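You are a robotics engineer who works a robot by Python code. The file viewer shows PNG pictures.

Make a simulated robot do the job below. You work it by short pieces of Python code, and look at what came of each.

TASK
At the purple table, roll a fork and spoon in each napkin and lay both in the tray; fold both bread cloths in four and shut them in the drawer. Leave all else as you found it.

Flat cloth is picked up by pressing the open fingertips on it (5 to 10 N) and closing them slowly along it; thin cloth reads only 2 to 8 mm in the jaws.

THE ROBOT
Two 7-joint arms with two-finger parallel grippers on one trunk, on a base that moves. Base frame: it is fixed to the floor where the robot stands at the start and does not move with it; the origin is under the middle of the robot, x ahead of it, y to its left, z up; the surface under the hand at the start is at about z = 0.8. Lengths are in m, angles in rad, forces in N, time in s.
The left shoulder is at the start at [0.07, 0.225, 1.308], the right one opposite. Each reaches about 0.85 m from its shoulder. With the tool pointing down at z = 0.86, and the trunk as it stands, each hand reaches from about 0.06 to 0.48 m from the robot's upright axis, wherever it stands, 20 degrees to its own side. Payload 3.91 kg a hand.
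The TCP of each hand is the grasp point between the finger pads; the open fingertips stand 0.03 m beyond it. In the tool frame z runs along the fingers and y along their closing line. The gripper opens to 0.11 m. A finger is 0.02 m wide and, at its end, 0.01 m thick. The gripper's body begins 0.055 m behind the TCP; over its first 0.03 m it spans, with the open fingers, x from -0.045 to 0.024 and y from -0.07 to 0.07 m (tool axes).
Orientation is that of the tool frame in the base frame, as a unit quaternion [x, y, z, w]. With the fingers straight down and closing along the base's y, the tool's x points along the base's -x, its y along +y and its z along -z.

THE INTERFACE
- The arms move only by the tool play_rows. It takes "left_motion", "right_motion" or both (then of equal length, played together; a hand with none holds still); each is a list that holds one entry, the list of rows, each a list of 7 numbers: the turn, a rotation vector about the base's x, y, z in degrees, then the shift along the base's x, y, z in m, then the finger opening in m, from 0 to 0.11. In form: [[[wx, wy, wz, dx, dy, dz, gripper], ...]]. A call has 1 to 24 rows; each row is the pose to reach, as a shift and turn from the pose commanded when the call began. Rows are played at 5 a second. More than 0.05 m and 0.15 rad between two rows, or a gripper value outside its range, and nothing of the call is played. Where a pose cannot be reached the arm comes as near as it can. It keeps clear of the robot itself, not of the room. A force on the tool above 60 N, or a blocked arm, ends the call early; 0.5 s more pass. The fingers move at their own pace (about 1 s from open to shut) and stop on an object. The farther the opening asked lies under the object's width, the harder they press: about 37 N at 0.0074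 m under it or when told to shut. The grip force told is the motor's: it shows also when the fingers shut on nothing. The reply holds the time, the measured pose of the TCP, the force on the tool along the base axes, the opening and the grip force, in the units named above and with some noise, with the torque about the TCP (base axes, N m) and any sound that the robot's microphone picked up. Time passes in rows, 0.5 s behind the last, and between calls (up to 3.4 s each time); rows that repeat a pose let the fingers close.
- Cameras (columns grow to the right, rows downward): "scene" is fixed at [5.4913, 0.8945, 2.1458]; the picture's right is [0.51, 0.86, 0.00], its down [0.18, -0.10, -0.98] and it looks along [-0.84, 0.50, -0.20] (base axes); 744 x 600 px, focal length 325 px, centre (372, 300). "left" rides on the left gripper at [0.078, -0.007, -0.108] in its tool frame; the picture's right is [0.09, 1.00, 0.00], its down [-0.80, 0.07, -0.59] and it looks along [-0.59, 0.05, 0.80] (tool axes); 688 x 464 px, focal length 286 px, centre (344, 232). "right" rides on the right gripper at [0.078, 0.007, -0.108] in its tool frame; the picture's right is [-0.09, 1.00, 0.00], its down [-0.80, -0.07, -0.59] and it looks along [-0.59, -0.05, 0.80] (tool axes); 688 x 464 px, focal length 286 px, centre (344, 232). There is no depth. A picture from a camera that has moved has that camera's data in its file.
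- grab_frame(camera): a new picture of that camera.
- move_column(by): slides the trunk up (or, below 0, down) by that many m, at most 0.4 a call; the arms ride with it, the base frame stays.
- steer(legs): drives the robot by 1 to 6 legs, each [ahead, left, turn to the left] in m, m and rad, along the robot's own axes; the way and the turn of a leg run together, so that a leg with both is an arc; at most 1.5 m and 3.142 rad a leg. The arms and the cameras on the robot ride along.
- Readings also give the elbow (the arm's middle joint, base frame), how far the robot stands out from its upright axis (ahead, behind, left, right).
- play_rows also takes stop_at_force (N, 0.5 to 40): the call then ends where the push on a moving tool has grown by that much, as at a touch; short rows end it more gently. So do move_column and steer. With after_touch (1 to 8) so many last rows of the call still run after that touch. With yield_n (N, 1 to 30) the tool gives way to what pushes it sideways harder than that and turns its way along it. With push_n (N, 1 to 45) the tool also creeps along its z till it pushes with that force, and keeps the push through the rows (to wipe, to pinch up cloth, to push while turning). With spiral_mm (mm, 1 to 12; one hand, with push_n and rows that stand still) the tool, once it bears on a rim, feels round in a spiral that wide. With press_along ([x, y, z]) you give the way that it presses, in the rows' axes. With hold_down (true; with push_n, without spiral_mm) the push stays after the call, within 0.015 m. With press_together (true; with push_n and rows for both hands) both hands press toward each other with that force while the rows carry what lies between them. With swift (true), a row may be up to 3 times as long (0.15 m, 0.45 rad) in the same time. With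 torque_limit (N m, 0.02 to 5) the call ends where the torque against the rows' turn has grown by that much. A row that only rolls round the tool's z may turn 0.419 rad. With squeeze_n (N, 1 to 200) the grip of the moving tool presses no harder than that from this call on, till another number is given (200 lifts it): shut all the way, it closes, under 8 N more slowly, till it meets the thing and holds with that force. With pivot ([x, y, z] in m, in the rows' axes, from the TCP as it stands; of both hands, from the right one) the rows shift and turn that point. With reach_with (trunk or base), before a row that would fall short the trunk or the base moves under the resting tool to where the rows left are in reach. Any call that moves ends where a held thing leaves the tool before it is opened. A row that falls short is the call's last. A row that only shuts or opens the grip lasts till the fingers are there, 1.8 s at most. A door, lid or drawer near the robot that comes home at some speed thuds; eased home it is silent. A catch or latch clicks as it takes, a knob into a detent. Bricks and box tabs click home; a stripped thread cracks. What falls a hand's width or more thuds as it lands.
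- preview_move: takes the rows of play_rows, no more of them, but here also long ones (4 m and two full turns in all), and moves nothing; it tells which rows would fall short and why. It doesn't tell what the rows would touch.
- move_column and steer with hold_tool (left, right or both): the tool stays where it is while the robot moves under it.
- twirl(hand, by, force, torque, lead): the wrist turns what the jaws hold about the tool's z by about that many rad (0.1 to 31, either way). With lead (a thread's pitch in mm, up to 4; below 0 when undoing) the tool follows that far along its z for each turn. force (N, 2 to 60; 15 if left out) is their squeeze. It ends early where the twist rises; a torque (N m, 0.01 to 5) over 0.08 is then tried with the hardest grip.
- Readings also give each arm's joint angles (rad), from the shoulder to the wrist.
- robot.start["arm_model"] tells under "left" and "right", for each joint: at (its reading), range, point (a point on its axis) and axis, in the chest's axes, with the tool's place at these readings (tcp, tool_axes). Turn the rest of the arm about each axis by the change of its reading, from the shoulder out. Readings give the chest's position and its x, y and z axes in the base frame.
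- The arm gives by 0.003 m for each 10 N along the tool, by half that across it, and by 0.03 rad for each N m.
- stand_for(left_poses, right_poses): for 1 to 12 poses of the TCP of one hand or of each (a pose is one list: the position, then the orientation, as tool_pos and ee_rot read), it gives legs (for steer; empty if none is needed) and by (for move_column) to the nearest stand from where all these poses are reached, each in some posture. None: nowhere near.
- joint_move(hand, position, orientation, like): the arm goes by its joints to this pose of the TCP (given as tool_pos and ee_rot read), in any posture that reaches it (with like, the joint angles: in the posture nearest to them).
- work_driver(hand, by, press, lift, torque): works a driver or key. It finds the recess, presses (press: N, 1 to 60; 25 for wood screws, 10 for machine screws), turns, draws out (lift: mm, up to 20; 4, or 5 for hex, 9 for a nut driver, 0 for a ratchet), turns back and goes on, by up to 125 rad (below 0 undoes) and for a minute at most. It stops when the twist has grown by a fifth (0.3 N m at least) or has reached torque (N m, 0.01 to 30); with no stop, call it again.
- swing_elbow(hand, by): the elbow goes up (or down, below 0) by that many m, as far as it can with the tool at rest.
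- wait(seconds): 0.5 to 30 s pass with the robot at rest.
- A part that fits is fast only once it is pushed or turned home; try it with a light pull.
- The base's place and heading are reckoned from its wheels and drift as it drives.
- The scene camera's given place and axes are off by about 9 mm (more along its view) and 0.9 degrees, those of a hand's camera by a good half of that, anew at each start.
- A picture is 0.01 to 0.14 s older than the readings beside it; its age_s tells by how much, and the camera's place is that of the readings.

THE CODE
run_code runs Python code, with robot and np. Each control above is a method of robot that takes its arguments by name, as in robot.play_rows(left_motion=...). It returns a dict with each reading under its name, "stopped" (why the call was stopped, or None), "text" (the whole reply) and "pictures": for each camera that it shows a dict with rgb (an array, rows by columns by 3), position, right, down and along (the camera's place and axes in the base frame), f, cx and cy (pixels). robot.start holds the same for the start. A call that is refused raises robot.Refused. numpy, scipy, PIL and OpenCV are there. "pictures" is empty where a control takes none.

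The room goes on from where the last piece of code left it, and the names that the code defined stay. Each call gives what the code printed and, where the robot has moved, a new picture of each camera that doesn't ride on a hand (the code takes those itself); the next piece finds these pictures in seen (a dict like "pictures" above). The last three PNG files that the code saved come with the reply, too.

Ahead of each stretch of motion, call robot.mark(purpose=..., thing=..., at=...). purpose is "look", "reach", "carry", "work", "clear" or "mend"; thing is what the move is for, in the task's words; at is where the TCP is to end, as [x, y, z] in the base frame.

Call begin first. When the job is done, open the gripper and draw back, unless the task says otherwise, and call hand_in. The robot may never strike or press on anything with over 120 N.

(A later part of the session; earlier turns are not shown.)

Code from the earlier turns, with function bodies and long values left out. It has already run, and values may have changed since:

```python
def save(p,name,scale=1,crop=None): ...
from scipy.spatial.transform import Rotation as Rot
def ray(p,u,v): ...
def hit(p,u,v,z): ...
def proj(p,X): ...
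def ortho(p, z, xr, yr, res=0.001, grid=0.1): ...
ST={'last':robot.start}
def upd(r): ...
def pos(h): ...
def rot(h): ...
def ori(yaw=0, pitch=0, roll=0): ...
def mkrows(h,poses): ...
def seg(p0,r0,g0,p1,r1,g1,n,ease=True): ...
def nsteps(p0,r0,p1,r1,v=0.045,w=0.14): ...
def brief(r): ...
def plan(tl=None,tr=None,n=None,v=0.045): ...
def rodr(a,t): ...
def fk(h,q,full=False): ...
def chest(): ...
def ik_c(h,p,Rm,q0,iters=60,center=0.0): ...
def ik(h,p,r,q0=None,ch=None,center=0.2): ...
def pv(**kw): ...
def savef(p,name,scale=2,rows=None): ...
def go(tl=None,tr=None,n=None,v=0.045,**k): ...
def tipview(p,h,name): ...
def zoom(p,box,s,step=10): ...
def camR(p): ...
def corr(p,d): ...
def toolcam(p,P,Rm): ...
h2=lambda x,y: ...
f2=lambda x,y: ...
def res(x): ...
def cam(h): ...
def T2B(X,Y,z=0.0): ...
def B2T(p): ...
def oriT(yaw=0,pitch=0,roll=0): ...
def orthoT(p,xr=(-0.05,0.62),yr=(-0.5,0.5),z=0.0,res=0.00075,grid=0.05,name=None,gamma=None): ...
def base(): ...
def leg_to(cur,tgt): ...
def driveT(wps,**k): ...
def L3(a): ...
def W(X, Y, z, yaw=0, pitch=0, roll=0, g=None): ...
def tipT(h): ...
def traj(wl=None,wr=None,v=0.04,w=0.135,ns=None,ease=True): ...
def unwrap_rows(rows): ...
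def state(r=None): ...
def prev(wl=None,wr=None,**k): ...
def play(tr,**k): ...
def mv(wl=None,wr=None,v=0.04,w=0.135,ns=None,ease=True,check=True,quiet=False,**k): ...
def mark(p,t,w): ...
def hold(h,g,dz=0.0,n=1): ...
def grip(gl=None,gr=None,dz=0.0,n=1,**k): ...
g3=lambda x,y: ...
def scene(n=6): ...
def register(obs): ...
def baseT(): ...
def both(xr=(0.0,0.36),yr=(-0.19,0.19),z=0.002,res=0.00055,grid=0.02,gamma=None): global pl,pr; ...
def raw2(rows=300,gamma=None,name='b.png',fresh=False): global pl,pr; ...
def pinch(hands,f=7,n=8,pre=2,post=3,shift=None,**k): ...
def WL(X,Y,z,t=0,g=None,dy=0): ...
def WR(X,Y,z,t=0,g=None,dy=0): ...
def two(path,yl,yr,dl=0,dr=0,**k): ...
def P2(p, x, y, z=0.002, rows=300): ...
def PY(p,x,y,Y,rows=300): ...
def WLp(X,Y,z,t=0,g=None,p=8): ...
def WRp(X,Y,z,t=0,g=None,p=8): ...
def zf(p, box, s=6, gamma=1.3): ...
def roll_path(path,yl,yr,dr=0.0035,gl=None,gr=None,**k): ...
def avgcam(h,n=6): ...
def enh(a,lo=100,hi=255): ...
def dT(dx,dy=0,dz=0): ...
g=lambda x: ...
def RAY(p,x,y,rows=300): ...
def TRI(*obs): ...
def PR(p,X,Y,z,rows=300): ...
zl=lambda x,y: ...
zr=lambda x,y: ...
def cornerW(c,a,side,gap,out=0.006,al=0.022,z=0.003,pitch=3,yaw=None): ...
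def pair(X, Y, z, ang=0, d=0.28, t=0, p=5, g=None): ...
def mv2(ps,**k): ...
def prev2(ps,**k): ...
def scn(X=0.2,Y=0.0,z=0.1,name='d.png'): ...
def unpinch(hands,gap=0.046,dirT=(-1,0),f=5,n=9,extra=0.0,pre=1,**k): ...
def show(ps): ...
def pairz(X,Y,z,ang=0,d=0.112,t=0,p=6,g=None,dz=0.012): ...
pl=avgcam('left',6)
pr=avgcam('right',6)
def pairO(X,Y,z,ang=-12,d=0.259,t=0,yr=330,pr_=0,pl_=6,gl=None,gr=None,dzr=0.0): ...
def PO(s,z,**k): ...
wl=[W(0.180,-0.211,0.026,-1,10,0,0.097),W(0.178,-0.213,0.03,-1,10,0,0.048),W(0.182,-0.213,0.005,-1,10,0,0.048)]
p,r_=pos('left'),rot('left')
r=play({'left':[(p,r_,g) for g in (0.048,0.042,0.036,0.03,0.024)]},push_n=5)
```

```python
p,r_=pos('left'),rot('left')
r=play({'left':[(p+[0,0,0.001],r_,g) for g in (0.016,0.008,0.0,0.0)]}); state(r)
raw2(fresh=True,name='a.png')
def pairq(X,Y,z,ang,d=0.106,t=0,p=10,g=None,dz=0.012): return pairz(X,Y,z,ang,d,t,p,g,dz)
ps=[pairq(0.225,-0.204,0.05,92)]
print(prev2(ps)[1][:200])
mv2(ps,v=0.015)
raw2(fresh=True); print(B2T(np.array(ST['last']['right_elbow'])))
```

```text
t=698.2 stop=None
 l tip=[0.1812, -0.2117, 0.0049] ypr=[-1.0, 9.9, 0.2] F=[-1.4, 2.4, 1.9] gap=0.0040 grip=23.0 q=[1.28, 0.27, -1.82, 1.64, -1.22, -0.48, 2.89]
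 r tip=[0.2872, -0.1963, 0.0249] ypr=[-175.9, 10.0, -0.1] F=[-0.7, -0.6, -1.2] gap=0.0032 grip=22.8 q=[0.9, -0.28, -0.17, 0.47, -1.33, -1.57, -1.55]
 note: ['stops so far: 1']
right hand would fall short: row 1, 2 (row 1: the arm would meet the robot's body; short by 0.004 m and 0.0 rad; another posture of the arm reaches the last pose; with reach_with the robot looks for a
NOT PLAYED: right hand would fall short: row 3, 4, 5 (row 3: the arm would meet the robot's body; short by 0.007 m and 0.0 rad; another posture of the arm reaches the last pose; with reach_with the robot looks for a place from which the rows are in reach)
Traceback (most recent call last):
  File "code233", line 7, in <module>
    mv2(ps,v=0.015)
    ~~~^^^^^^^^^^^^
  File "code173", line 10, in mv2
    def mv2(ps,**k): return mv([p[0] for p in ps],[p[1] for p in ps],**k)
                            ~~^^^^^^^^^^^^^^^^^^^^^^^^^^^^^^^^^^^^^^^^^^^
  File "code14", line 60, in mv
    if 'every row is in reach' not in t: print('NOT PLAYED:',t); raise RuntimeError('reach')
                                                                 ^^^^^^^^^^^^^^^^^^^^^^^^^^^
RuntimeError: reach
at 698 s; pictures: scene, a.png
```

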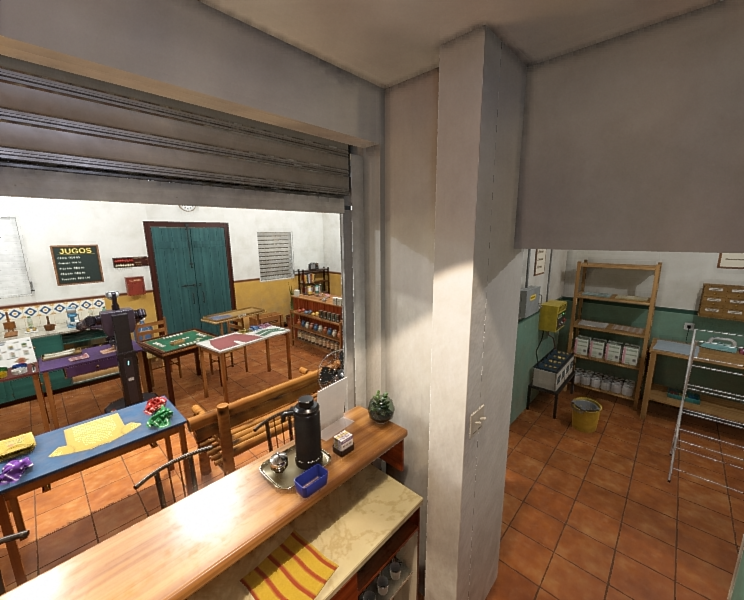

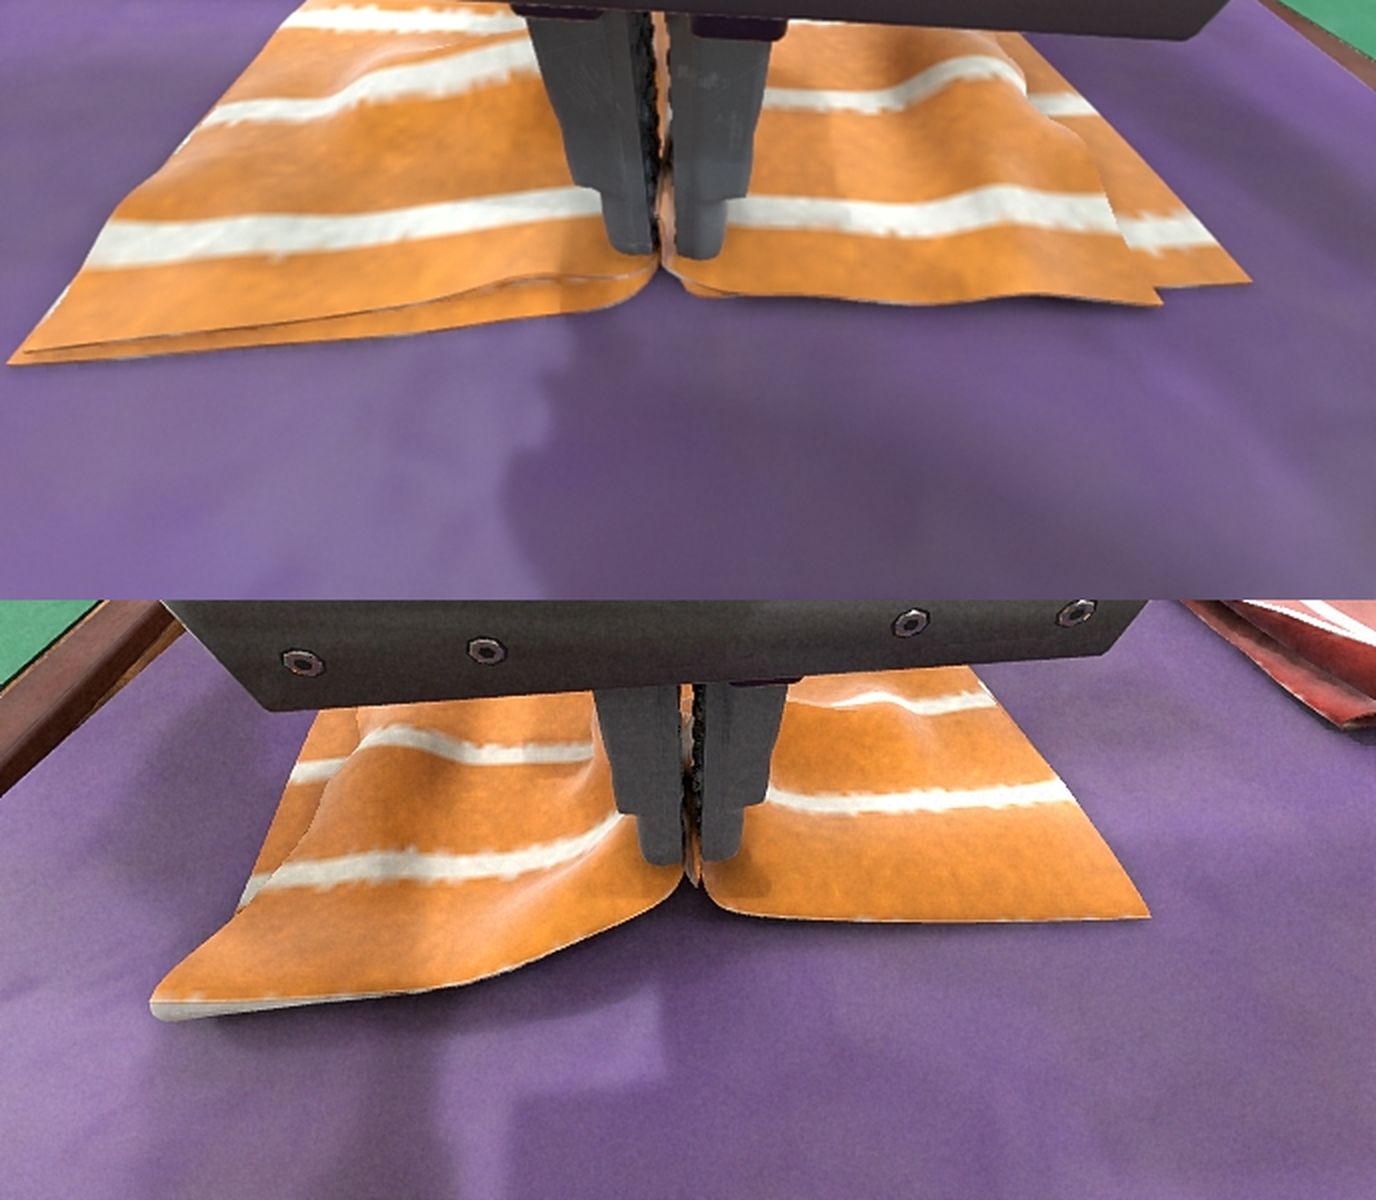

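```python
for xy in ((8,363),(25,351),(1162,305),(1251,281)):
    q=P2(pl,*xy,0.003); print(q,np.linalg.norm(q[:2]-tipT('left')[:2]).round(3))
for xy in ((160,1015),(1150,917)):
    q=P2(pr,*xy,0.005); print(q,np.linalg.norm(q-tipT('right')).round(3))
for first in (pairq(0.23,-0.215,0.04,80),pairq(0.23,-0.225,0.05,75),pairq(0.235,-0.22,0.03,85)):
    ps=[first,pairq(0.225,-0.22,0.10,55,p=9),pairq(0.24,-0.19,0.15,28,p=9),pairq(0.26,-0.15,0.16,0,p=9)]
    print(prev2(ps[:1])[1][:150],'|',prev2(ps)[1][:250])
```

```text
[ 0.1372 -0.0834  0.003 ] 0.136
[ 0.1398 -0.0844  0.003 ] 0.134
[ 0.1683 -0.323   0.003 ] 0.112
[ 0.1763 -0.3471  0.003 ] 0.135
[ 0.3259 -0.3297  0.005 ] 0.14
[ 0.3052 -0.069   0.005 ] 0.13
right hand would fall short: row 2 (row 2: the arm would meet the robot's body; short by 0.023 m and 0.14 rad; another posture of the arm reaches the  | right hand would fall short: row 2, 3, 4, 5, 6, 7, 8, 9, 10, 11, 12, 13, 14 (row 2: the arm would meet the robot's body; short by 0.014 m and 0.087 rad; the last pose is in reach with the trunk moved by 0.05 m; with reach_with the robot looks for a p
right hand would fall short: row 2, 3, 4 (row 2: the arm would meet the robot's body; short by 0.011 m and 0.07 rad; another posture of the arm reache | right hand would fall short: row 2, 3, 4, 5, 6, 7, 8, 9, 10, 11, 12, 13, 14 (row 2: the arm would meet the robot's body; short by 0.015 m and 0.087 rad; the last pose is in reach with the trunk moved by 0.05 m; with reach_with the robot looks for a p
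right hand would fall short: row 2 (row 2: the arm would meet the robot's body; short by 0.009 m and 0.052 rad; another posture of the arm reaches the | right hand would fall short: row 2, 3, 4, 5, 6, 7, 8, 9, 10, 11, 12, 13, 14 (row 2: the arm would meet the robot's body; short by 0.015 m and 0.087 rad; the last pose is in reach with the trunk moved by 0.05 m; with reach_with the robot looks for a p
at 698 s; pictures: scene
```

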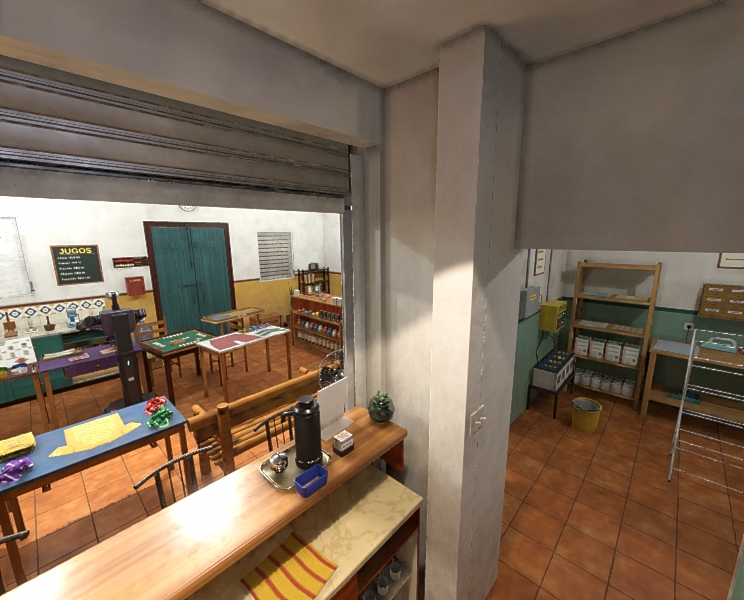

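```python
mark('work','orange bread cloth',(pos('right'),rot('right'),0))
r=upd(robot.swing_elbow(hand='right',by=0.12)); state(r); print(B2T(np.array(r['right_elbow'])))
ps=[pairq(0.228,-0.206,0.05,90),pairq(0.225,-0.20,0.10,60,p=9),pairq(0.24,-0.18,0.15,28,p=9),pairq(0.26,-0.15,0.16,0,p=9)]
print(prev2(ps)[1][:300])
```

```text
t=699.7 stop=None
 l tip=[0.1813, -0.2118, 0.0049] ypr=[-0.9, 9.9, 0.0] F=[-1.2, 1.9, 2.6] gap=0.0040 grip=22.8 q=[1.28, 0.27, -1.82, 1.64, -1.22, -0.48, 2.89]
 r tip=[0.2889, -0.1956, 0.0249] ypr=[-175.9, 10.0, 0.0] F=[1.3, 0.6, -0.3] gap=0.0032 grip=23.4 q=[1.2, -0.32, -0.9, 0.11, -1.43, -0.75, -1.33]
 note: ['right hand out of reach, approached as far as the arm can: row 1', 'stops so far: 1']
[ 0.09364763 -0.34051358  0.3845    ]
right hand would fall short: row 1, 2, 3, 4, 5, 6, 7, 8, 9, 10, 11, 12, 13, 14 (row 1: the arm would meet the robot's body; short by 0.003 m and 0.0 rad; the last pose is in reach with the trunk moved by -0.1 m; with reach_with the robot looks for a place from which the rows are in reach)
at 700 s; pictures: scene
```

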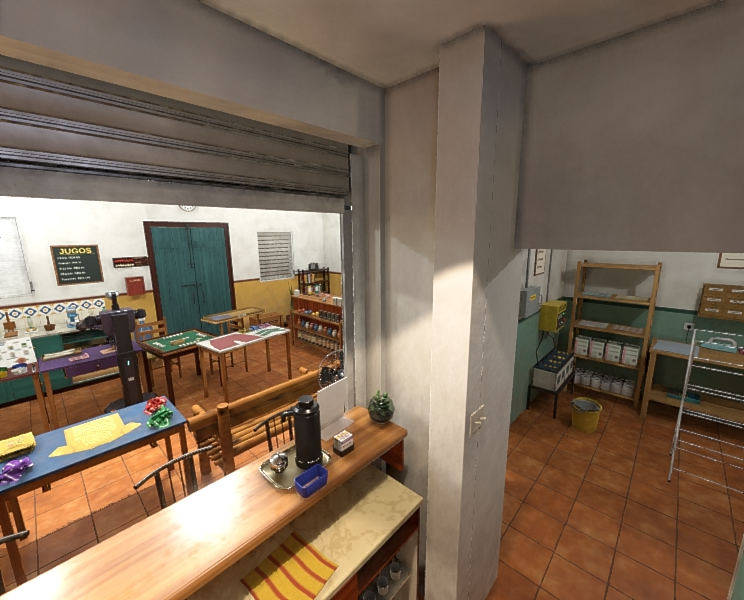

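```python
def shiftboth(dX,dY,dz,yl=-1,yr=184,pl_=10,pr_=10,dzl=0):
    return [W(0.1813+dX,-0.2118+dY,0.005+dz+dzl,yl,pl_,0,0.0),W(0.2875+dX,-0.1956+dY,0.025+dz,yr,pr_,0,0.0)]
for a in (shiftboth(0,-0.03,0.01,-5),shiftboth(0,-0.04,0.02,-8,180,12,7),shiftboth(-0.01,-0.04,0.02,-8,180,12,7),shiftboth(0,-0.02,0.01,-5,180,12,6),shiftboth(-0.02,-0.05,0.03,-10,176,12,6)):
    print(prev2([a],v=0.01)[1][:220])
    print('   ',prev2([a,pairq(0.225,-0.24,0.10,60,p=9),pairq(0.24,-0.2,0.15,28,p=9),pairq(0.26,-0.15,0.16,0,p=9)],v=0.02)[1][:220])
```

```text
right hand would fall short: row 5 (row 5: the arm would meet the robot's body; short by 0.004 m and 0.0 rad; another posture of the arm reaches the last pose; with reach_with the robot looks for a place from which the r
    right hand would fall short: row 3, 4, 5, 6, 7, 8, 9, 10, 11, 12, 13, 14, 15, 16 (row 3: the arm would meet the robot's body; short by 0.02 m and 0.105 rad; the last pose is in reach with the trunk moved by -0.1 m; with 
right hand would fall short: row 2, 3, 4, 5, 6 (row 2: joint 5 at its end (1 is at the shoulder); short by 0.009 m and 0.017 rad; another posture of the arm reaches the last pose; with reach_with the robot looks for a pl
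    right hand would fall short: row 2, 3, 4, 5, 6, 7, 8, 9, 10, 11, 12, 13, 14, 15, 16 (row 2: the arm would meet the robot's body; short by 0.01 m and 0.017 rad; the last pose is in reach with the trunk moved by -0.1 m; wi
right hand would fall short: row 2, 3, 4, 5, 6 (row 2: joint 5 at its end (1 is at the shoulder); short by 0.007 m and 0.017 rad; another posture of the arm reaches the last pose; with reach_with the robot looks for a pl
    right hand would fall short: row 1, 2, 3, 4, 5, 6, 7, 8, 9, 10, 11, 12, 13, 14, 15, 16 (row 1: joint 5 at its end (1 is at the shoulder); short by 0.006 m and 0.017 rad; the last pose is in reach with the trunk moved by 
right hand would fall short: row 2, 3, 4 (row 2: joint 5 at its end (1 is at the shoulder); short by 0.006 m and 0.017 rad; another posture of the arm reaches the last pose; with reach_with the robot looks for a place fr
    right hand would fall short: row 1, 2, 3, 4, 5, 6, 7, 8, 9, 10, 11, 12, 13, 14, 15, 16 (row 1: joint 5 at its end (1 is at the shoulder); short by 0.006 m and 0.017 rad; the last pose is in reach with the trunk moved by 
right hand would fall short: row 2, 3, 4, 5, 6, 7, 8 (row 2: joint 5 at its end (1 is at the shoulder); short by 0.007 m and 0.017 rad; another posture of the arm reaches the last pose; with reach_with the robot looks fo
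    right hand would fall short: row 1, 2, 3, 4, 5, 6, 7, 8, 9, 10, 11, 12, 13, 14, 15, 16, 17 (row 1: joint 5 at its end (1 is at the shoulder); short by 0.006 m and 0.017 rad; the last pose is in reach with the trunk moved
at 700 s; pictures: scene
```

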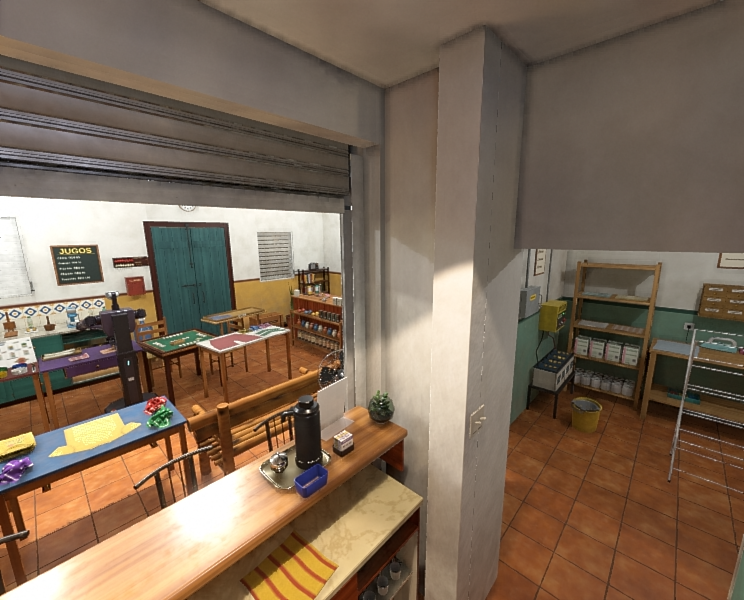

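```python
from scipy.optimize import least_squares
c_,Rc_=chest()
def solve3(h,p,r,q3,q0):
    pc=Rc_.T@(np.array(p)-c_); Rm=Rc_.T@r.as_matrix()
    def f(x):
        q=np.insert(x,2,q3); a,b=fk(h,q)
        return np.r_[(a-pc)*5,Rot.from_matrix(b@Rm.T).as_rotvec()]
    s=least_squares(f,np.delete(q0,2)); return np.insert(s.x,2,q3),s.cost
q0=np.array(ST['last']['right_joint angles'])
a,b=fk('right',q0); print('model err',(Rc_@a+c_-pos('right')).round(4))
off=Rc_@a+c_-pos('right')
for (dX,dY,dz,yr,pt) in ((0,0,0,184,10),(0,0,0,184,5),(0,0,0,184,0),(-0.02,0,0,184,5),(0,-0.03,0,184,5),(0,0,-0.015,184,5)):
    w=W(0.2889+dX,-0.1956+dY,0.025+dz,yr,pt); q=q0.copy(); print((dX,dY,dz,yr,pt))
    for q3 in (-0.9,-1.1,-1.3,-1.5,-1.7,-1.9,-2.1):
        q,cst=solve3('right',w[0]+off,w[1],q3,q); print('   ',q.round(2),'%.1e'%cst)
```

```text
model err [0.0029 0.0002 0.0015]
(0, 0, 0, 184, 10)
    [ 1.21 -0.32 -0.9   0.1  -1.42 -0.75 -1.34] 1.1e-24
    [ 1.26 -0.38 -1.1  -0.   -1.42 -0.53 -1.33] 8.4e-06
    [ 1.26 -0.38 -1.3   0.05 -1.45 -0.33 -1.24] 4.0e-05
    [ 1.27 -0.38 -1.5   0.1  -1.46 -0.14 -1.17] 4.9e-05
    [ 1.28 -0.38 -1.7   0.15 -1.45  0.06 -1.09] 2.8e-05
    [ 1.3  -0.39 -1.9   0.2  -1.42  0.26 -1.01] 1.1e-06
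    [ 1.27 -0.47 -2.1   0.07 -1.42  0.45 -1.03] 1.3e-27
(0, 0, 0, 184, 5)
    [ 1.06 -0.17 -0.9   0.52 -1.51 -0.84 -1.13] 9.1e-26
    [ 1.12 -0.16 -1.1   0.53 -1.5  -0.63 -1.06] 2.4e-30
    [ 1.18 -0.15 -1.3   0.56 -1.47 -0.43 -0.99] 6.8e-31
    [ 1.24 -0.14 -1.5   0.61 -1.43 -0.22 -0.92] 3.6e-30
    [ 1.31 -0.14 -1.7   0.66 -1.37 -0.03 -0.83] 1.8e-16
    [ 1.39 -0.15 -1.9   0.73 -1.29  0.16 -0.72] 5.2e-29
    [ 1.47 -0.17 -2.1   0.81 -1.17  0.34 -0.59] 1.2e-27
(0, 0, 0, 184, 0)
    [ 0.98 -0.09 -0.9   0.74 -1.52 -0.9  -1.04] 1.3e-29
    [ 1.06 -0.06 -1.1   0.76 -1.49 -0.7  -0.97] 5.9e-31
    [ 1.14 -0.05 -1.3   0.79 -1.45 -0.5  -0.89] 1.3e-29
    [ 1.22 -0.04 -1.5   0.83 -1.39 -0.31 -0.81] 9.2e-30
    [ 1.31 -0.04 -1.7   0.88 -1.31 -0.12 -0.72] 1.1e-29
    [ 1.41 -0.06 -1.9   0.93 -1.22  0.06 -0.61] 2.4e-29
    [ 1.51 -0.1  -2.1   0.99 -1.09  0.22 -0.48] 2.3e-28
(-0.02, 0, 0, 184, 5)
    [ 1.   -0.12 -0.9   0.67 -1.59 -0.86 -1.  ] 7.6e-28
    [ 1.07 -0.09 -1.1   0.71 -1.56 -0.65 -0.94] 7.0e-31
    [ 1.14 -0.07 -1.3   0.74 -1.51 -0.45 -0.88] 1.7e-30
    [ 1.22 -0.07 -1.5   0.79 -1.45 -0.25 -0.81] 6.1e-30
    [ 1.31 -0.07 -1.7   0.84 -1.37 -0.05 -0.72] 1.2e-29
    [ 1.4  -0.08 -1.9   0.9  -1.27  0.13 -0.62] 4.3e-29
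    [ 1.5  -0.11 -2.1   0.97 -1.13  0.3  -0.49] 7.3e-28
(0, -0.03, 0, 184, 5)
    [ 1.03 -0.07 -0.9   0.64 -1.57 -0.82 -1.08] 2.4e-27
    [ 1.09 -0.05 -1.1   0.67 -1.54 -0.62 -1.02] 1.7e-30
    [ 1.16 -0.03 -1.3   0.71 -1.5  -0.42 -0.96] 4.4e-30
    [ 1.24 -0.02 -1.5   0.75 -1.44 -0.23 -0.89] 2.2e-30
    [ 1.32 -0.02 -1.7   0.8  -1.37 -0.04 -0.8 ] 1.6e-29
    [ 1.41 -0.04 -1.9   0.86 -1.27  0.14 -0.7 ] 3.8e-29
    [ 1.5  -0.06 -2.1   0.93 -1.14  0.31 -0.58] 5.1e-28
(0, 0, -0.015, 184, 5)
    [ 1.05 -0.18 -0.9   0.48 -1.45 -0.84 -1.18] 4.8e-25
    [ 1.11 -0.17 -1.1   0.49 -1.45 -0.64 -1.11] 2.9e-30
    [ 1.16 -0.17 -1.3   0.51 -1.43 -0.44 -1.04] 1.5e-29
    [ 1.22 -0.17 -1.5   0.55 -1.4  -0.24 -0.96] 1.6e-31
    [ 1.28 -0.17 -1.7   0.6  -1.35 -0.04 -0.86] 1.2e-29
    [ 1.35 -0.17 -1.9   0.67 -1.28  0.15 -0.76] 2.1e-29
    [ 1.42 -0.19 -2.1   0.75 -1.16  0.33 -0.62] 2.8e-27
at 700 s; pictures: none, as the robot has not moved
```

```python
for (dz,pt,rl) in ((0,9,-12),(-0.01,8,-15),(-0.012,7,-20)):
    w=W(0.288,-0.1956,0.025+dz,184,pt,rl,0.0); q=q0.copy(); print((dz,pt,rl),prev([W(0.1813,-0.2118,0.005,-1,11,0,0.0)],[w],ns=[4],ease=False)[1][:200])
    for q3 in (-0.9,-1.2,-1.5,-1.8,-2.1):
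        q,cst=solve3('right',w[0]+off,w[1],q3,q); print('   ',q.round(2),'%.1e'%cst)
```

```text
(0, 9, -12) every row is in reach
    [ 1.06 -0.07 -0.9   0.56 -1.5  -0.59 -1.19] 9.8e-19
    [ 1.14 -0.04 -1.2   0.61 -1.45 -0.29 -1.09] 9.1e-27
    [ 1.24 -0.02 -1.5   0.69 -1.36 -0.01 -0.96] 2.5e-25
    [ 1.35 -0.01 -1.8   0.79 -1.22  0.26 -0.8 ] 1.2e-23
    [ 1.48 -0.02 -2.1   0.91 -1.    0.49 -0.58] 7.6e-22
(-0.01, 8, -15) every row is in reach
    [ 1.01 -0.02 -0.9   0.63 -1.45 -0.55 -1.21] 1.9e-20
    [ 1.1   0.02 -1.2   0.68 -1.4  -0.26 -1.1 ] 1.5e-26
    [ 1.21  0.04 -1.5   0.75 -1.3   0.01 -0.96] 7.1e-25
    [ 1.33  0.05 -1.8   0.85 -1.15  0.26 -0.79] 2.1e-23
    [ 1.46  0.03 -2.1   0.95 -0.92  0.47 -0.56] 7.2e-22
(-0.012, 7, -20) every row is in reach
    [ 0.97  0.05 -0.9   0.73 -1.42 -0.47 -1.22] 1.9e-22
    [ 1.07  0.1  -1.2   0.78 -1.34 -0.19 -1.1 ] 9.8e-26
    [ 1.19  0.13 -1.5   0.86 -1.22  0.06 -0.95] 1.5e-24
    [ 1.32  0.13 -1.8   0.94 -1.05  0.28 -0.77] 3.6e-23
    [ 1.46  0.1  -2.1   1.03 -0.81  0.46 -0.54] 5.4e-22
at 700 s; pictures: scene
```

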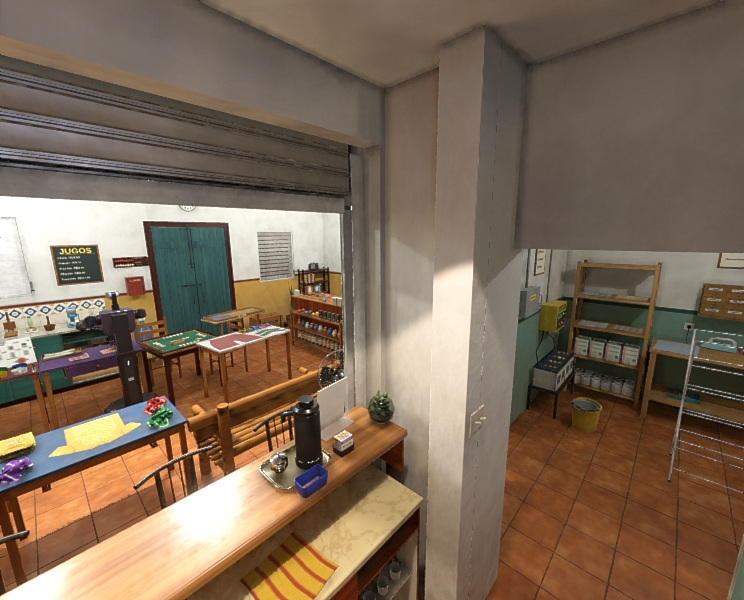

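```python
mv([W(0.1813,-0.2118,0.005,-1,11,0,0.0)],[W(0.288,-0.1956,0.016,184,8,-16,0.0)],ns=[4],ease=False)
q=ST['last']['right_joint angles']
ps=[pairq(0.228,-0.206,0.05,90,t=10,p=9),pairq(0.225,-0.20,0.10,60,t=10,p=9),pairq(0.24,-0.18,0.15,28,t=10,p=9),pairq(0.26,-0.15,0.16,0,t=10,p=9)]
t_=prev2(ps)[1]; print(t_[:300])
if q[2]>-1.6:
    r=upd(robot.swing_elbow(hand='right',by=0.1)); state(r); print(B2T(np.array(r['right_elbow'])))
    print(prev2(ps)[1][:300])
raw2(fresh=True)
```

```text
t=701.6 stop=None
 l tip=[0.1813, -0.2122, 0.005] ypr=[-0.9, 10.7, 0.0] F=[-1.3, 1.8, 2.3] gap=0.0040 grip=22.7 q=[1.28, 0.27, -1.82, 1.65, -1.22, -0.49, 2.9]
 r tip=[0.2862, -0.1965, 0.0166] ypr=[-176.1, 8.2, -16.0] F=[0.1, 0.7, 0.6] gap=0.0032 grip=22.2 q=[0.8, -0.18, -0.14, 0.64, -1.48, -1.29, -1.49]
 note: ['stops so far: 1']
left hand would fall short: row 2 (row 2: joint 5, 7 at its end (1 is at the shoulder); short by 0.011 m and 0.035 rad; another posture of the arm reaches the last pose; with reach_with the robot looks for a place from which the rows are in reach)
right hand would fall short: row 1, 2, 3, 4, 5, 6, 7
t=702.0 stop=None
 l tip=[0.1813, -0.2122, 0.005] ypr=[-0.9, 10.7, 0.0] F=[-1.3, 1.8, 2.3] gap=0.0040 grip=22.7 q=[1.28, 0.27, -1.82, 1.65, -1.22, -0.49, 2.9]
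 r tip=[0.2863, -0.1963, 0.0166] ypr=[-176.1, 8.2, -16.0] F=[0.1, 0.8, 0.5] gap=0.0032 grip=22.7 q=[0.8, -0.18, -0.14, 0.64, -1.48, -1.29, -1.49]
 note: ['right hand out of reach, approached as far as the arm can: row 1', 'stops so far: 1']
[ 0.05396993 -0.39341614  0.2815    ]
left hand would fall short: row 2 (row 2: joint 5, 7 at its end (1 is at the shoulder); short by 0.011 m and 0.035 rad; another posture of the arm reaches the last pose; with reach_with the robot looks for a place from which the rows are in reach)
right hand would fall short: row 1, 2, 3, 4, 5, 6, 7
at 702 s; pictures: scene, b.png
```

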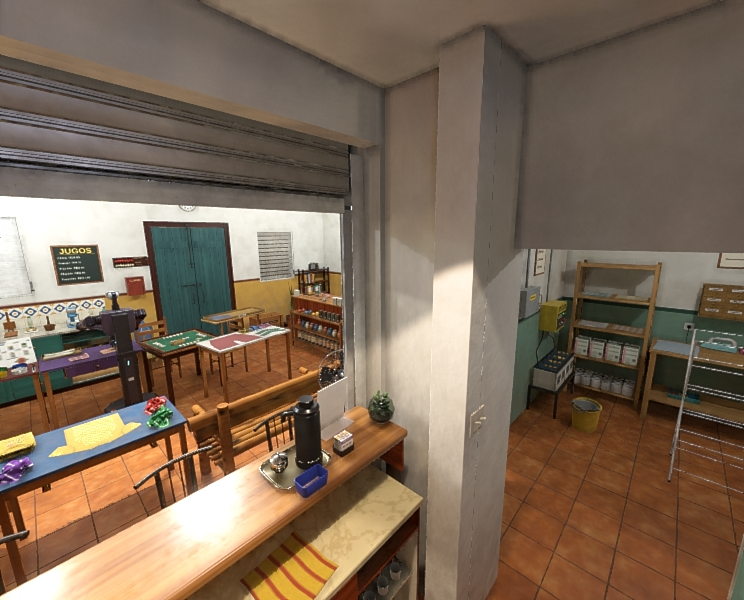

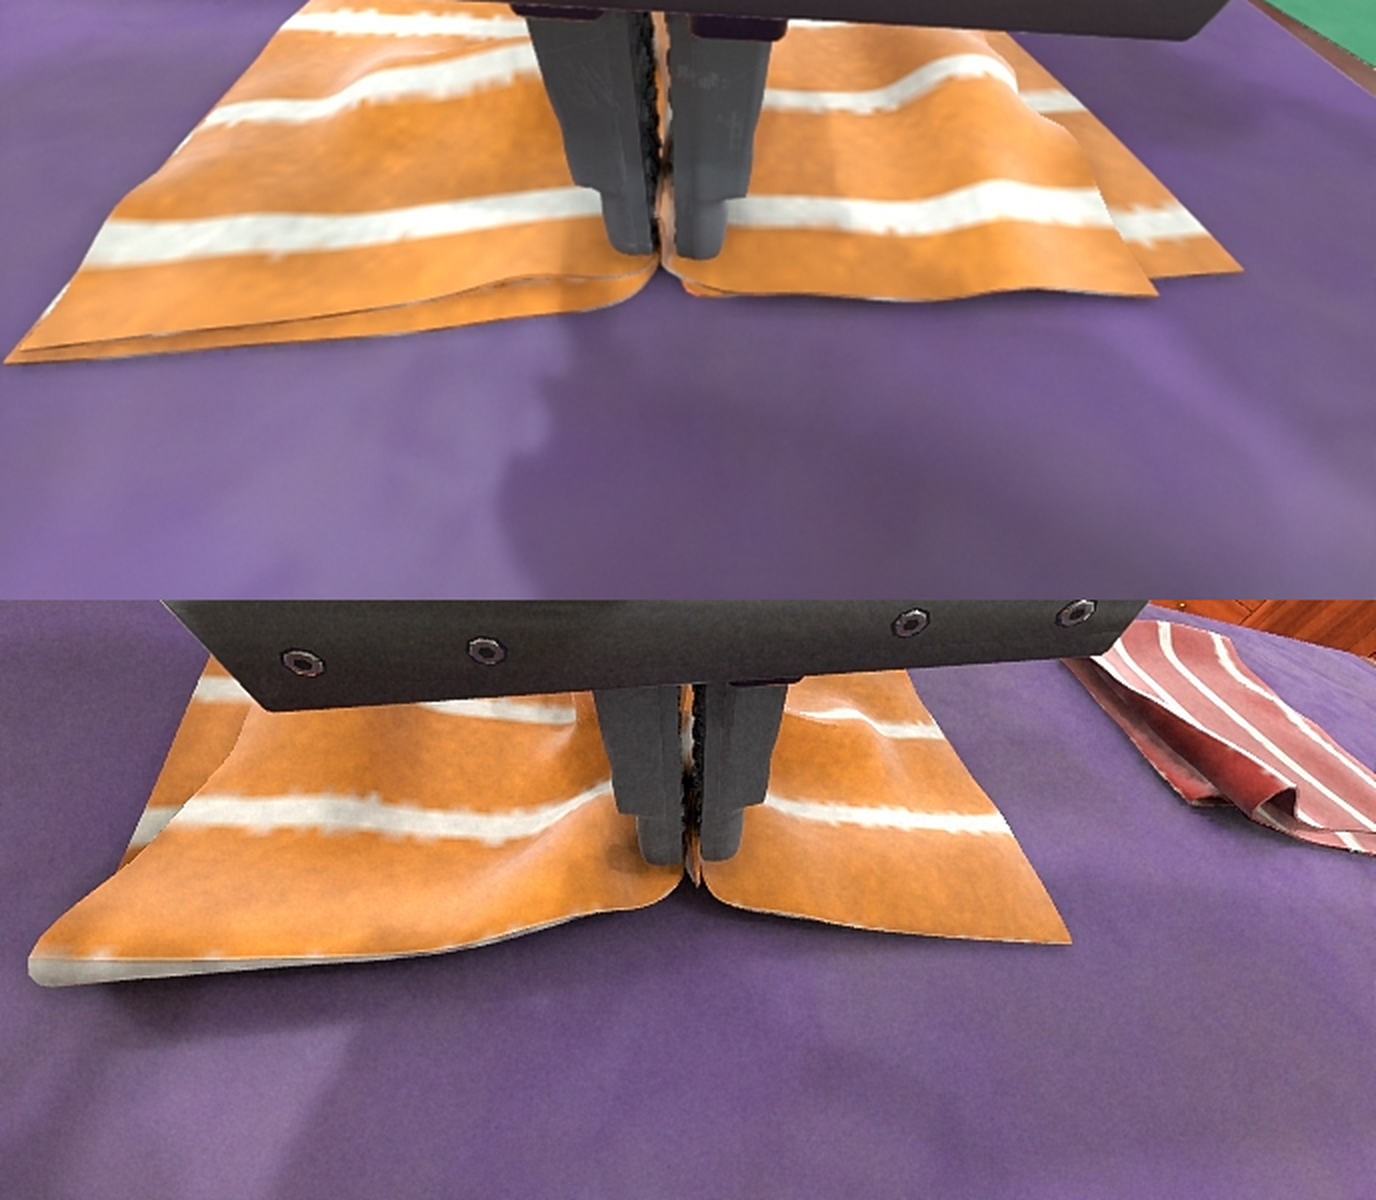

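```python
q0=np.array(ST['last']['right_joint angles']); c_,Rc_=chest(); a,b=fk('right',q0); off=Rc_@a+c_-pos('right')
for (dz,pt,rl) in ((0,8,-16),(-0.04,8,-16),(-0.07,8,-16),(0,6,-28),(-0.04,6,-25),(-0.06,5,-22)):
    w=W(0.2863,-0.1963,0.0166+dz,184,pt,rl,0.0); q=q0.copy(); out=[]
    for q3 in (-0.14,-0.4,-0.65,-0.9,-1.2,-1.5,-1.8,-2.1):
        q,cst=solve3('right',w[0]+off,w[1],q3,q); out.append(q)
    out=np.array(out); print((dz,pt,rl),'q5',out[:,4].round(2),'q2',out[:,1].round(2),'q4',out[:,3].round(2))
```

```text
(0, 8, -16) q5 [-1.48 -1.5  -1.49 -1.46 -1.4  -1.29 -1.13 -0.9 ] q2 [-0.18 -0.11 -0.05 -0.    0.04  0.06  0.07  0.05] q4 [0.64 0.62 0.63 0.66 0.72 0.79 0.88 0.99]
(-0.04, 8, -16) q5 [-1.22 -1.31 -1.34 -1.34 -1.31 -1.24 -1.11 -0.89] q2 [-0.18 -0.11 -0.08 -0.05 -0.03 -0.01  0.   -0.01] q4 [0.64 0.55 0.51 0.51 0.55 0.62 0.72 0.84]
(-0.07, 8, -16) q5 [-1.   -1.16 -1.22 -1.24 -1.24 -1.2  -1.09 -0.89] q2 [-0.18 -0.13 -0.11 -0.12 -0.12 -0.11 -0.08 -0.07] q4 [0.62 0.47 0.38 0.33 0.33 0.4  0.54 0.69]
(0, 6, -28) q5 [-1.5  -1.48 -1.44 -1.37 -1.26 -1.12 -0.92 -0.65] q2 [-0.09  0.    0.08  0.15  0.21  0.24  0.25  0.22] q4 [0.76 0.78 0.81 0.85 0.91 0.98 1.06 1.13]
(-0.04, 6, -25) q5 [-1.3  -1.33 -1.33 -1.3  -1.23 -1.11 -0.94 -0.69] q2 [-0.11 -0.03  0.02  0.07  0.12  0.15  0.16  0.14] q4 [0.7  0.66 0.67 0.69 0.74 0.82 0.9  0.99]
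(-0.06, 5, -22) q5 [-1.15 -1.24 -1.26 -1.25 -1.2  -1.1  -0.95 -0.72] q2 [-0.14 -0.06 -0.    0.04  0.07  0.1   0.11  0.09] q4 [0.71 0.65 0.63 0.64 0.68 0.74 0.83 0.92]
at 702 s; pictures: none, as the robot has not moved
```

```python
r=upd(robot.move_column(by=0.045,hold_tool='both')); state(r)
e0=B2T(np.array(r['right_elbow'])); print(e0)
r=upd(robot.swing_elbow(hand='right',by=0.2)); state(r); print(B2T(np.array(r['right_elbow'])))
ps=[pairq(0.228,-0.206,0.05,86,t=10,p=9),pairq(0.225,-0.20,0.10,60,t=10,p=9),pairq(0.24,-0.18,0.15,28,t=10,p=9),pairq(0.26,-0.15,0.16,0,t=10,p=9)]
print(prev2(ps)[1][:500])
```

```text
t=703.4 stop=None
 l tip=[0.1811, -0.212, 0.0049] ypr=[-0.9, 10.9, 0.1] F=[-2.2, 1.8, 5.0] gap=0.0040 grip=22.8 q=[1.21, 0.24, -1.88, 1.54, -1.09, -0.52, 2.81]
 r tip=[0.2858, -0.1954, 0.016] ypr=[-176.0, 8.0, -16.3] F=[-0.5, -1.3, -1.1] gap=0.0032 grip=22.8 q=[0.76, -0.15, -0.24, 0.6, -1.23, -1.18, -1.73]
 note: ['stops so far: 1']
[ 0.0456588  -0.40033893  0.3165    ]
t=706.1 stop=None
 l tip=[0.181, -0.2119, 0.0049] ypr=[-0.9, 10.8, 0.1] F=[-2.0, 1.6, 4.5] gap=0.0040 grip=23.1 q=[1.21, 0.25, -1.88, 1.54, -1.09, -0.52, 2.81]
 r tip=[0.286, -0.195, 0.0169] ypr=[-176.0, 8.1, -16.3] F=[-1.2, -2.1, -1.6] gap=0.0032 grip=22.8 q=[1.37, -0.02, -2.15, 0.84, -0.84, 0.48, -0.59]
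 note: ['right hand out of reach, approached as far as the arm can: row 1', 'stops so far: 1']
[ 0.1202616  -0.42663383  0.4475    ]
every row is in reach
at 706 s; pictures: scene
```

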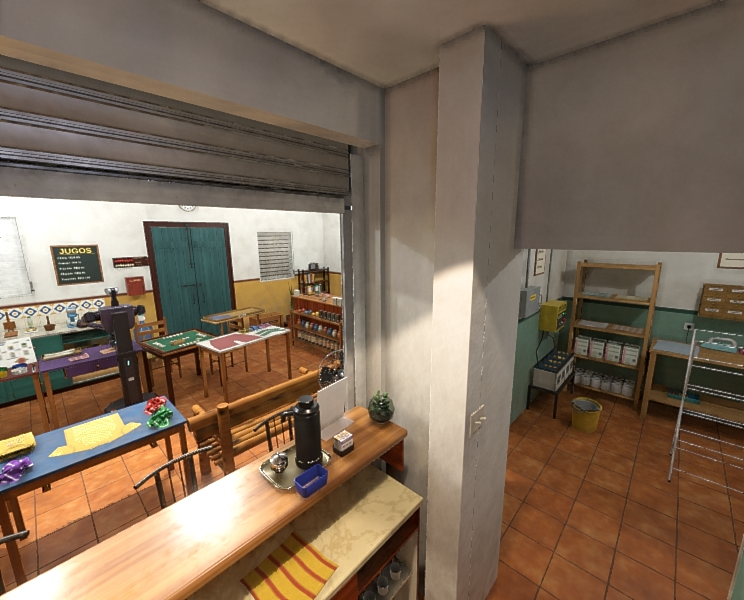

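```python
ps=[pairq(0.228,-0.206,0.05,86,0.112,t=10,p=8,dz=0.008),pairq(0.225,-0.20,0.10,60,0.118,t=10,p=7,dz=0.004),pairq(0.24,-0.18,0.15,28,0.122,t=10,p=6,dz=0.003),pairq(0.26,-0.15,0.165,0,0.124,t=10,p=6,dz=0.003)]
mark('work','orange bread cloth',ps[-1][0])
mv2(ps,v=0.022,w=0.11)
raw2(fresh=True); scn(0.2,-0.15,0.1)
```

```text
t=710.2 stop=None
 l tip=[0.2599, -0.088, 0.1643] ypr=[-90.8, 6.3, 10.1] F=[-1.8, 2.3, -1.5] gap=0.0040 grip=22.7 q=[1.77, 0.68, -2.04, 1.83, -1.03, -0.05, 1.13]
 r tip=[0.2597, -0.2125, 0.168] ypr=[91.1, 5.8, -9.7] F=[0.5, 0.9, 0.5] gap=0.0032 grip=22.9 q=[1.52, 0.28, -1.69, 1.57, -1.28, -0.19, 1.26]
 note: ['stops so far: 1']
at 711 s; pictures: scene, b.png, d.png
```

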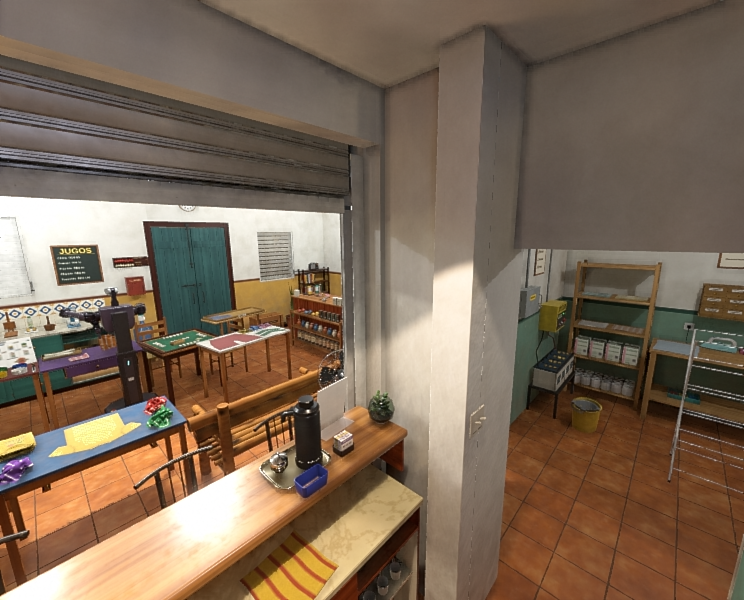

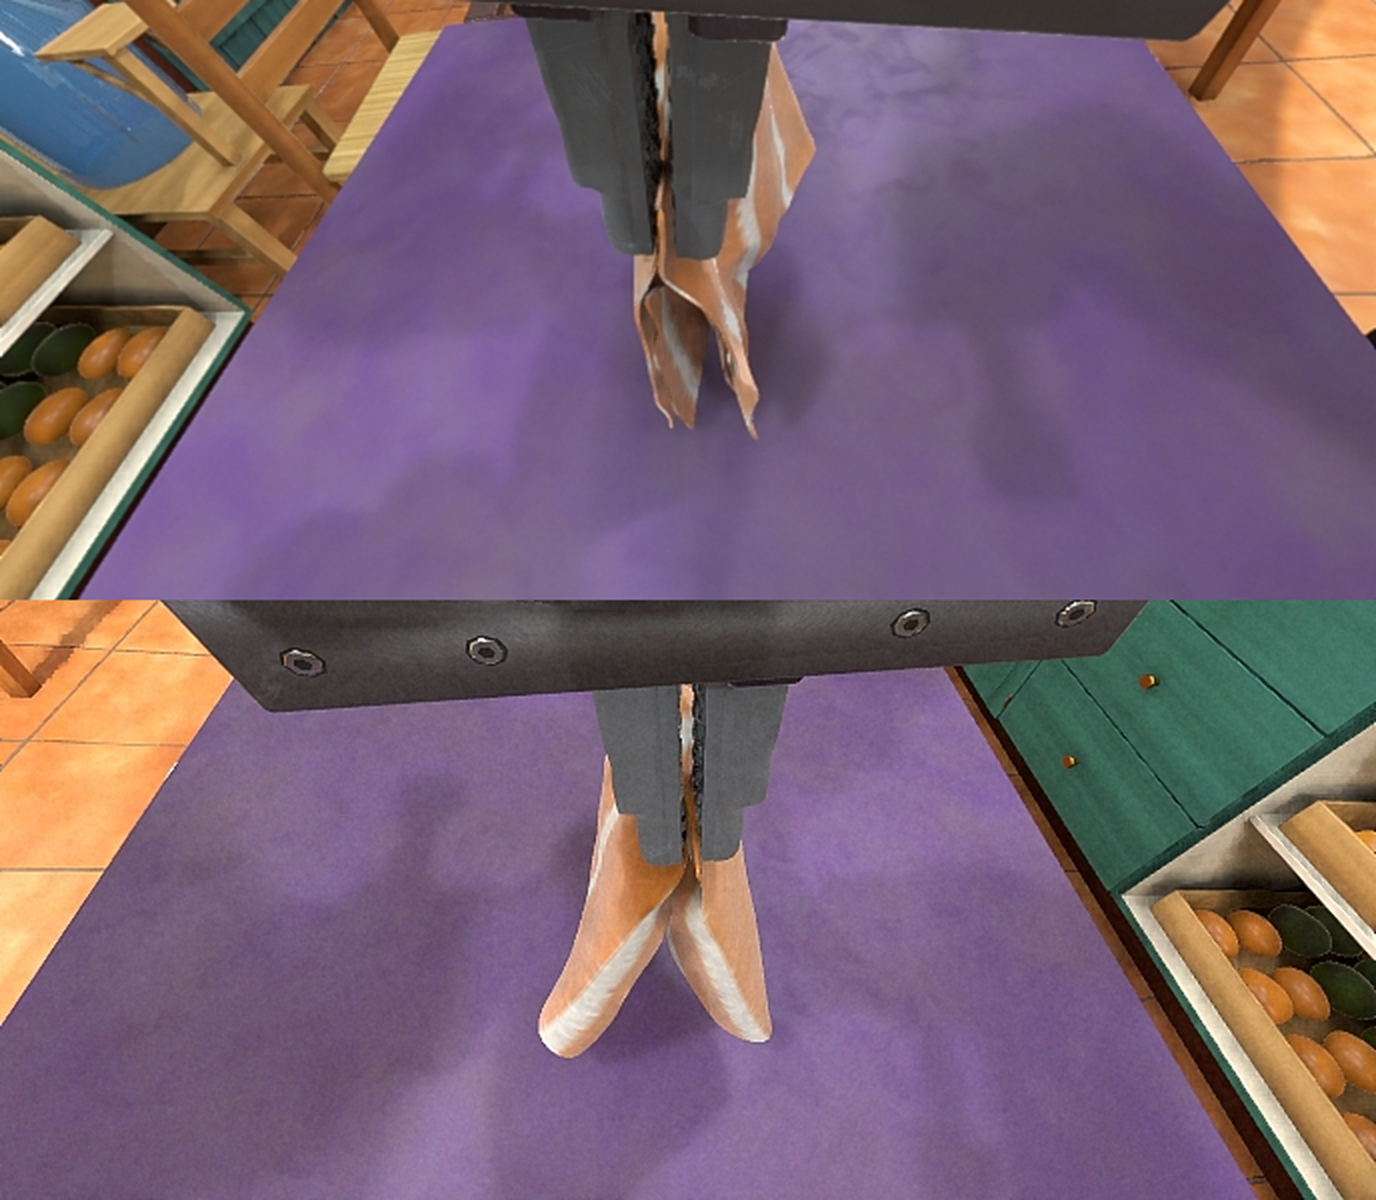

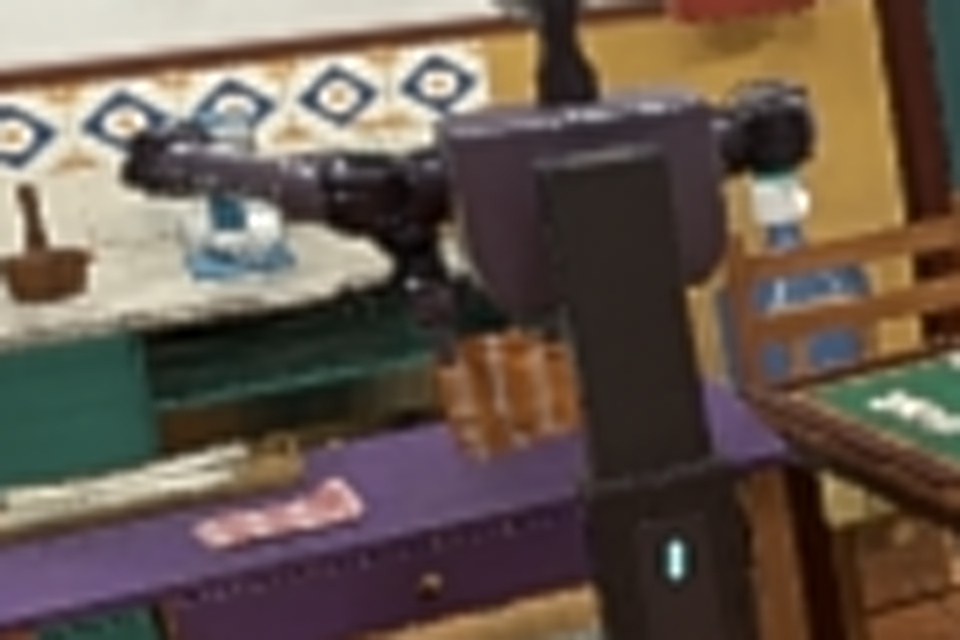

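```python
print([P2(pr,560,1055,z).tolist() for z in (0.03,0.045)],[P2(pr,762,1042,z).tolist() for z in (0.03,0.045)],P2(pl,755,437,0.03),P2(pl,680,428,0.03))
mark('carry','orange bread cloth',pairq(0.0,-0.115,0.012,0,0.126,t=28,p=6,dz=0)[0])
driveT([(-0.345,-0.08,0)],hold_tool='both'); state()
def PQ(X,z,t,Y=-0.115,d=0.126,g=None,dz=0.0): return pairz(X,Y,z,0,d,t,6,g,dz)
ps=[PQ(0.285,0.152,28,-0.13,dz=0.003),PQ(0.22,0.13,30,-0.12,dz=0.003),PQ(0.15,0.112,30,dz=0.003)]
ps2=[PQ(0.085,0.085,30),PQ(0.032,0.045,30),PQ(0.002,0.014,30)]
show(ps); show(ps+ps2)
```

```text
[[0.2254, -0.2338, 0.03], [0.2257, -0.2376, 0.045]] [[0.313, -0.2327, 0.03], [0.3085, -0.2365, 0.045]] [ 0.2506 -0.0782  0.03  ] [ 0.2812 -0.0803  0.03  ]
legs [[-0.104, 0.149, -0.004]]
t=715.6 stop=None
 l p=[0.5949, -0.0492, 0.9927] F=[-0.8, 3.0, 2.0] gap=0.0040 grip=22.6 elbow=[0.886, -0.212, 1.336]
 r p=[0.5577, 0.0765, 0.9962] F=[0.9, -1.5, -0.3] gap=0.0032 grip=22.7 elbow=[0.746, 0.356, 1.31]
baseT [-0.345 -0.08 ] -0.2
t=715.6 stop=None
 l tip=[0.2636, -0.091, 0.1638] ypr=[-90.8, 6.1, 10.0] F=[-0.8, 3.0, 2.0] gap=0.0040 grip=22.6 q=[1.66, 0.08, -1.98, 1.11, -1.06, 0.15, 1.09]
 r tip=[0.2633, -0.2157, 0.1673] ypr=[91.1, 5.9, -9.6] F=[0.9, -1.5, -0.3] gap=0.0032 grip=22.7 q=[1.56, 0.51, -1.75, 1.31, -1.19, -0.02, 0.8]
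 note: ['stops so far: 1']
every row is in reach
every row is in reach
at 716 s; pictures: scene
```

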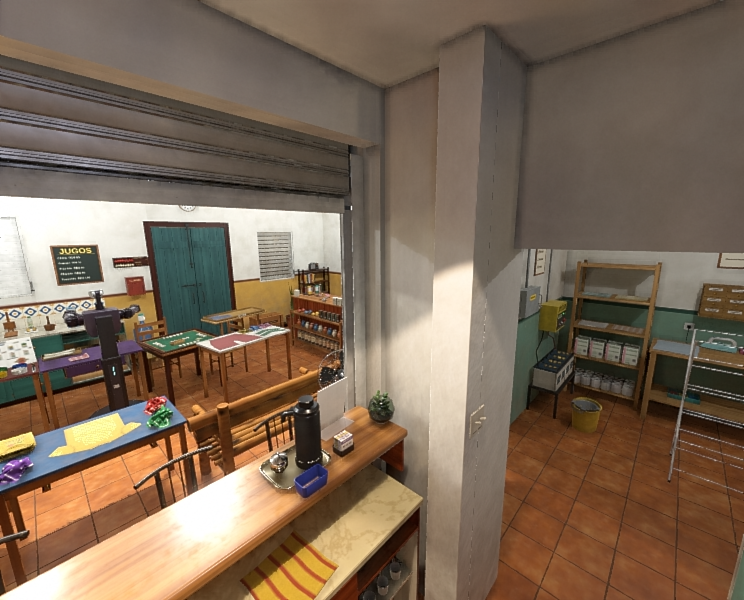

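```python
mv2(ps,v=0.022)
raw2(fresh=True)
```

```text
t=719.2 stop=None
 l tip=[0.1487, -0.0503, 0.1124] ypr=[-93.1, 5.4, 30.0] F=[-2.1, 2.8, 1.6] gap=0.0040 grip=23.0 q=[1.62, 0.35, -2.12, 1.87, -0.86, -0.61, 1.38]
 r tip=[0.1504, -0.1763, 0.1147] ypr=[92.8, 5.1, -29.9] F=[-1.9, 0.6, -0.6] gap=0.0034 grip=23.3 q=[1.41, 0.71, -1.88, 1.97, -0.88, -0.71, 1.04]
 note: ['stops so far: 1']
at 719 s; pictures: scene, b.png
```

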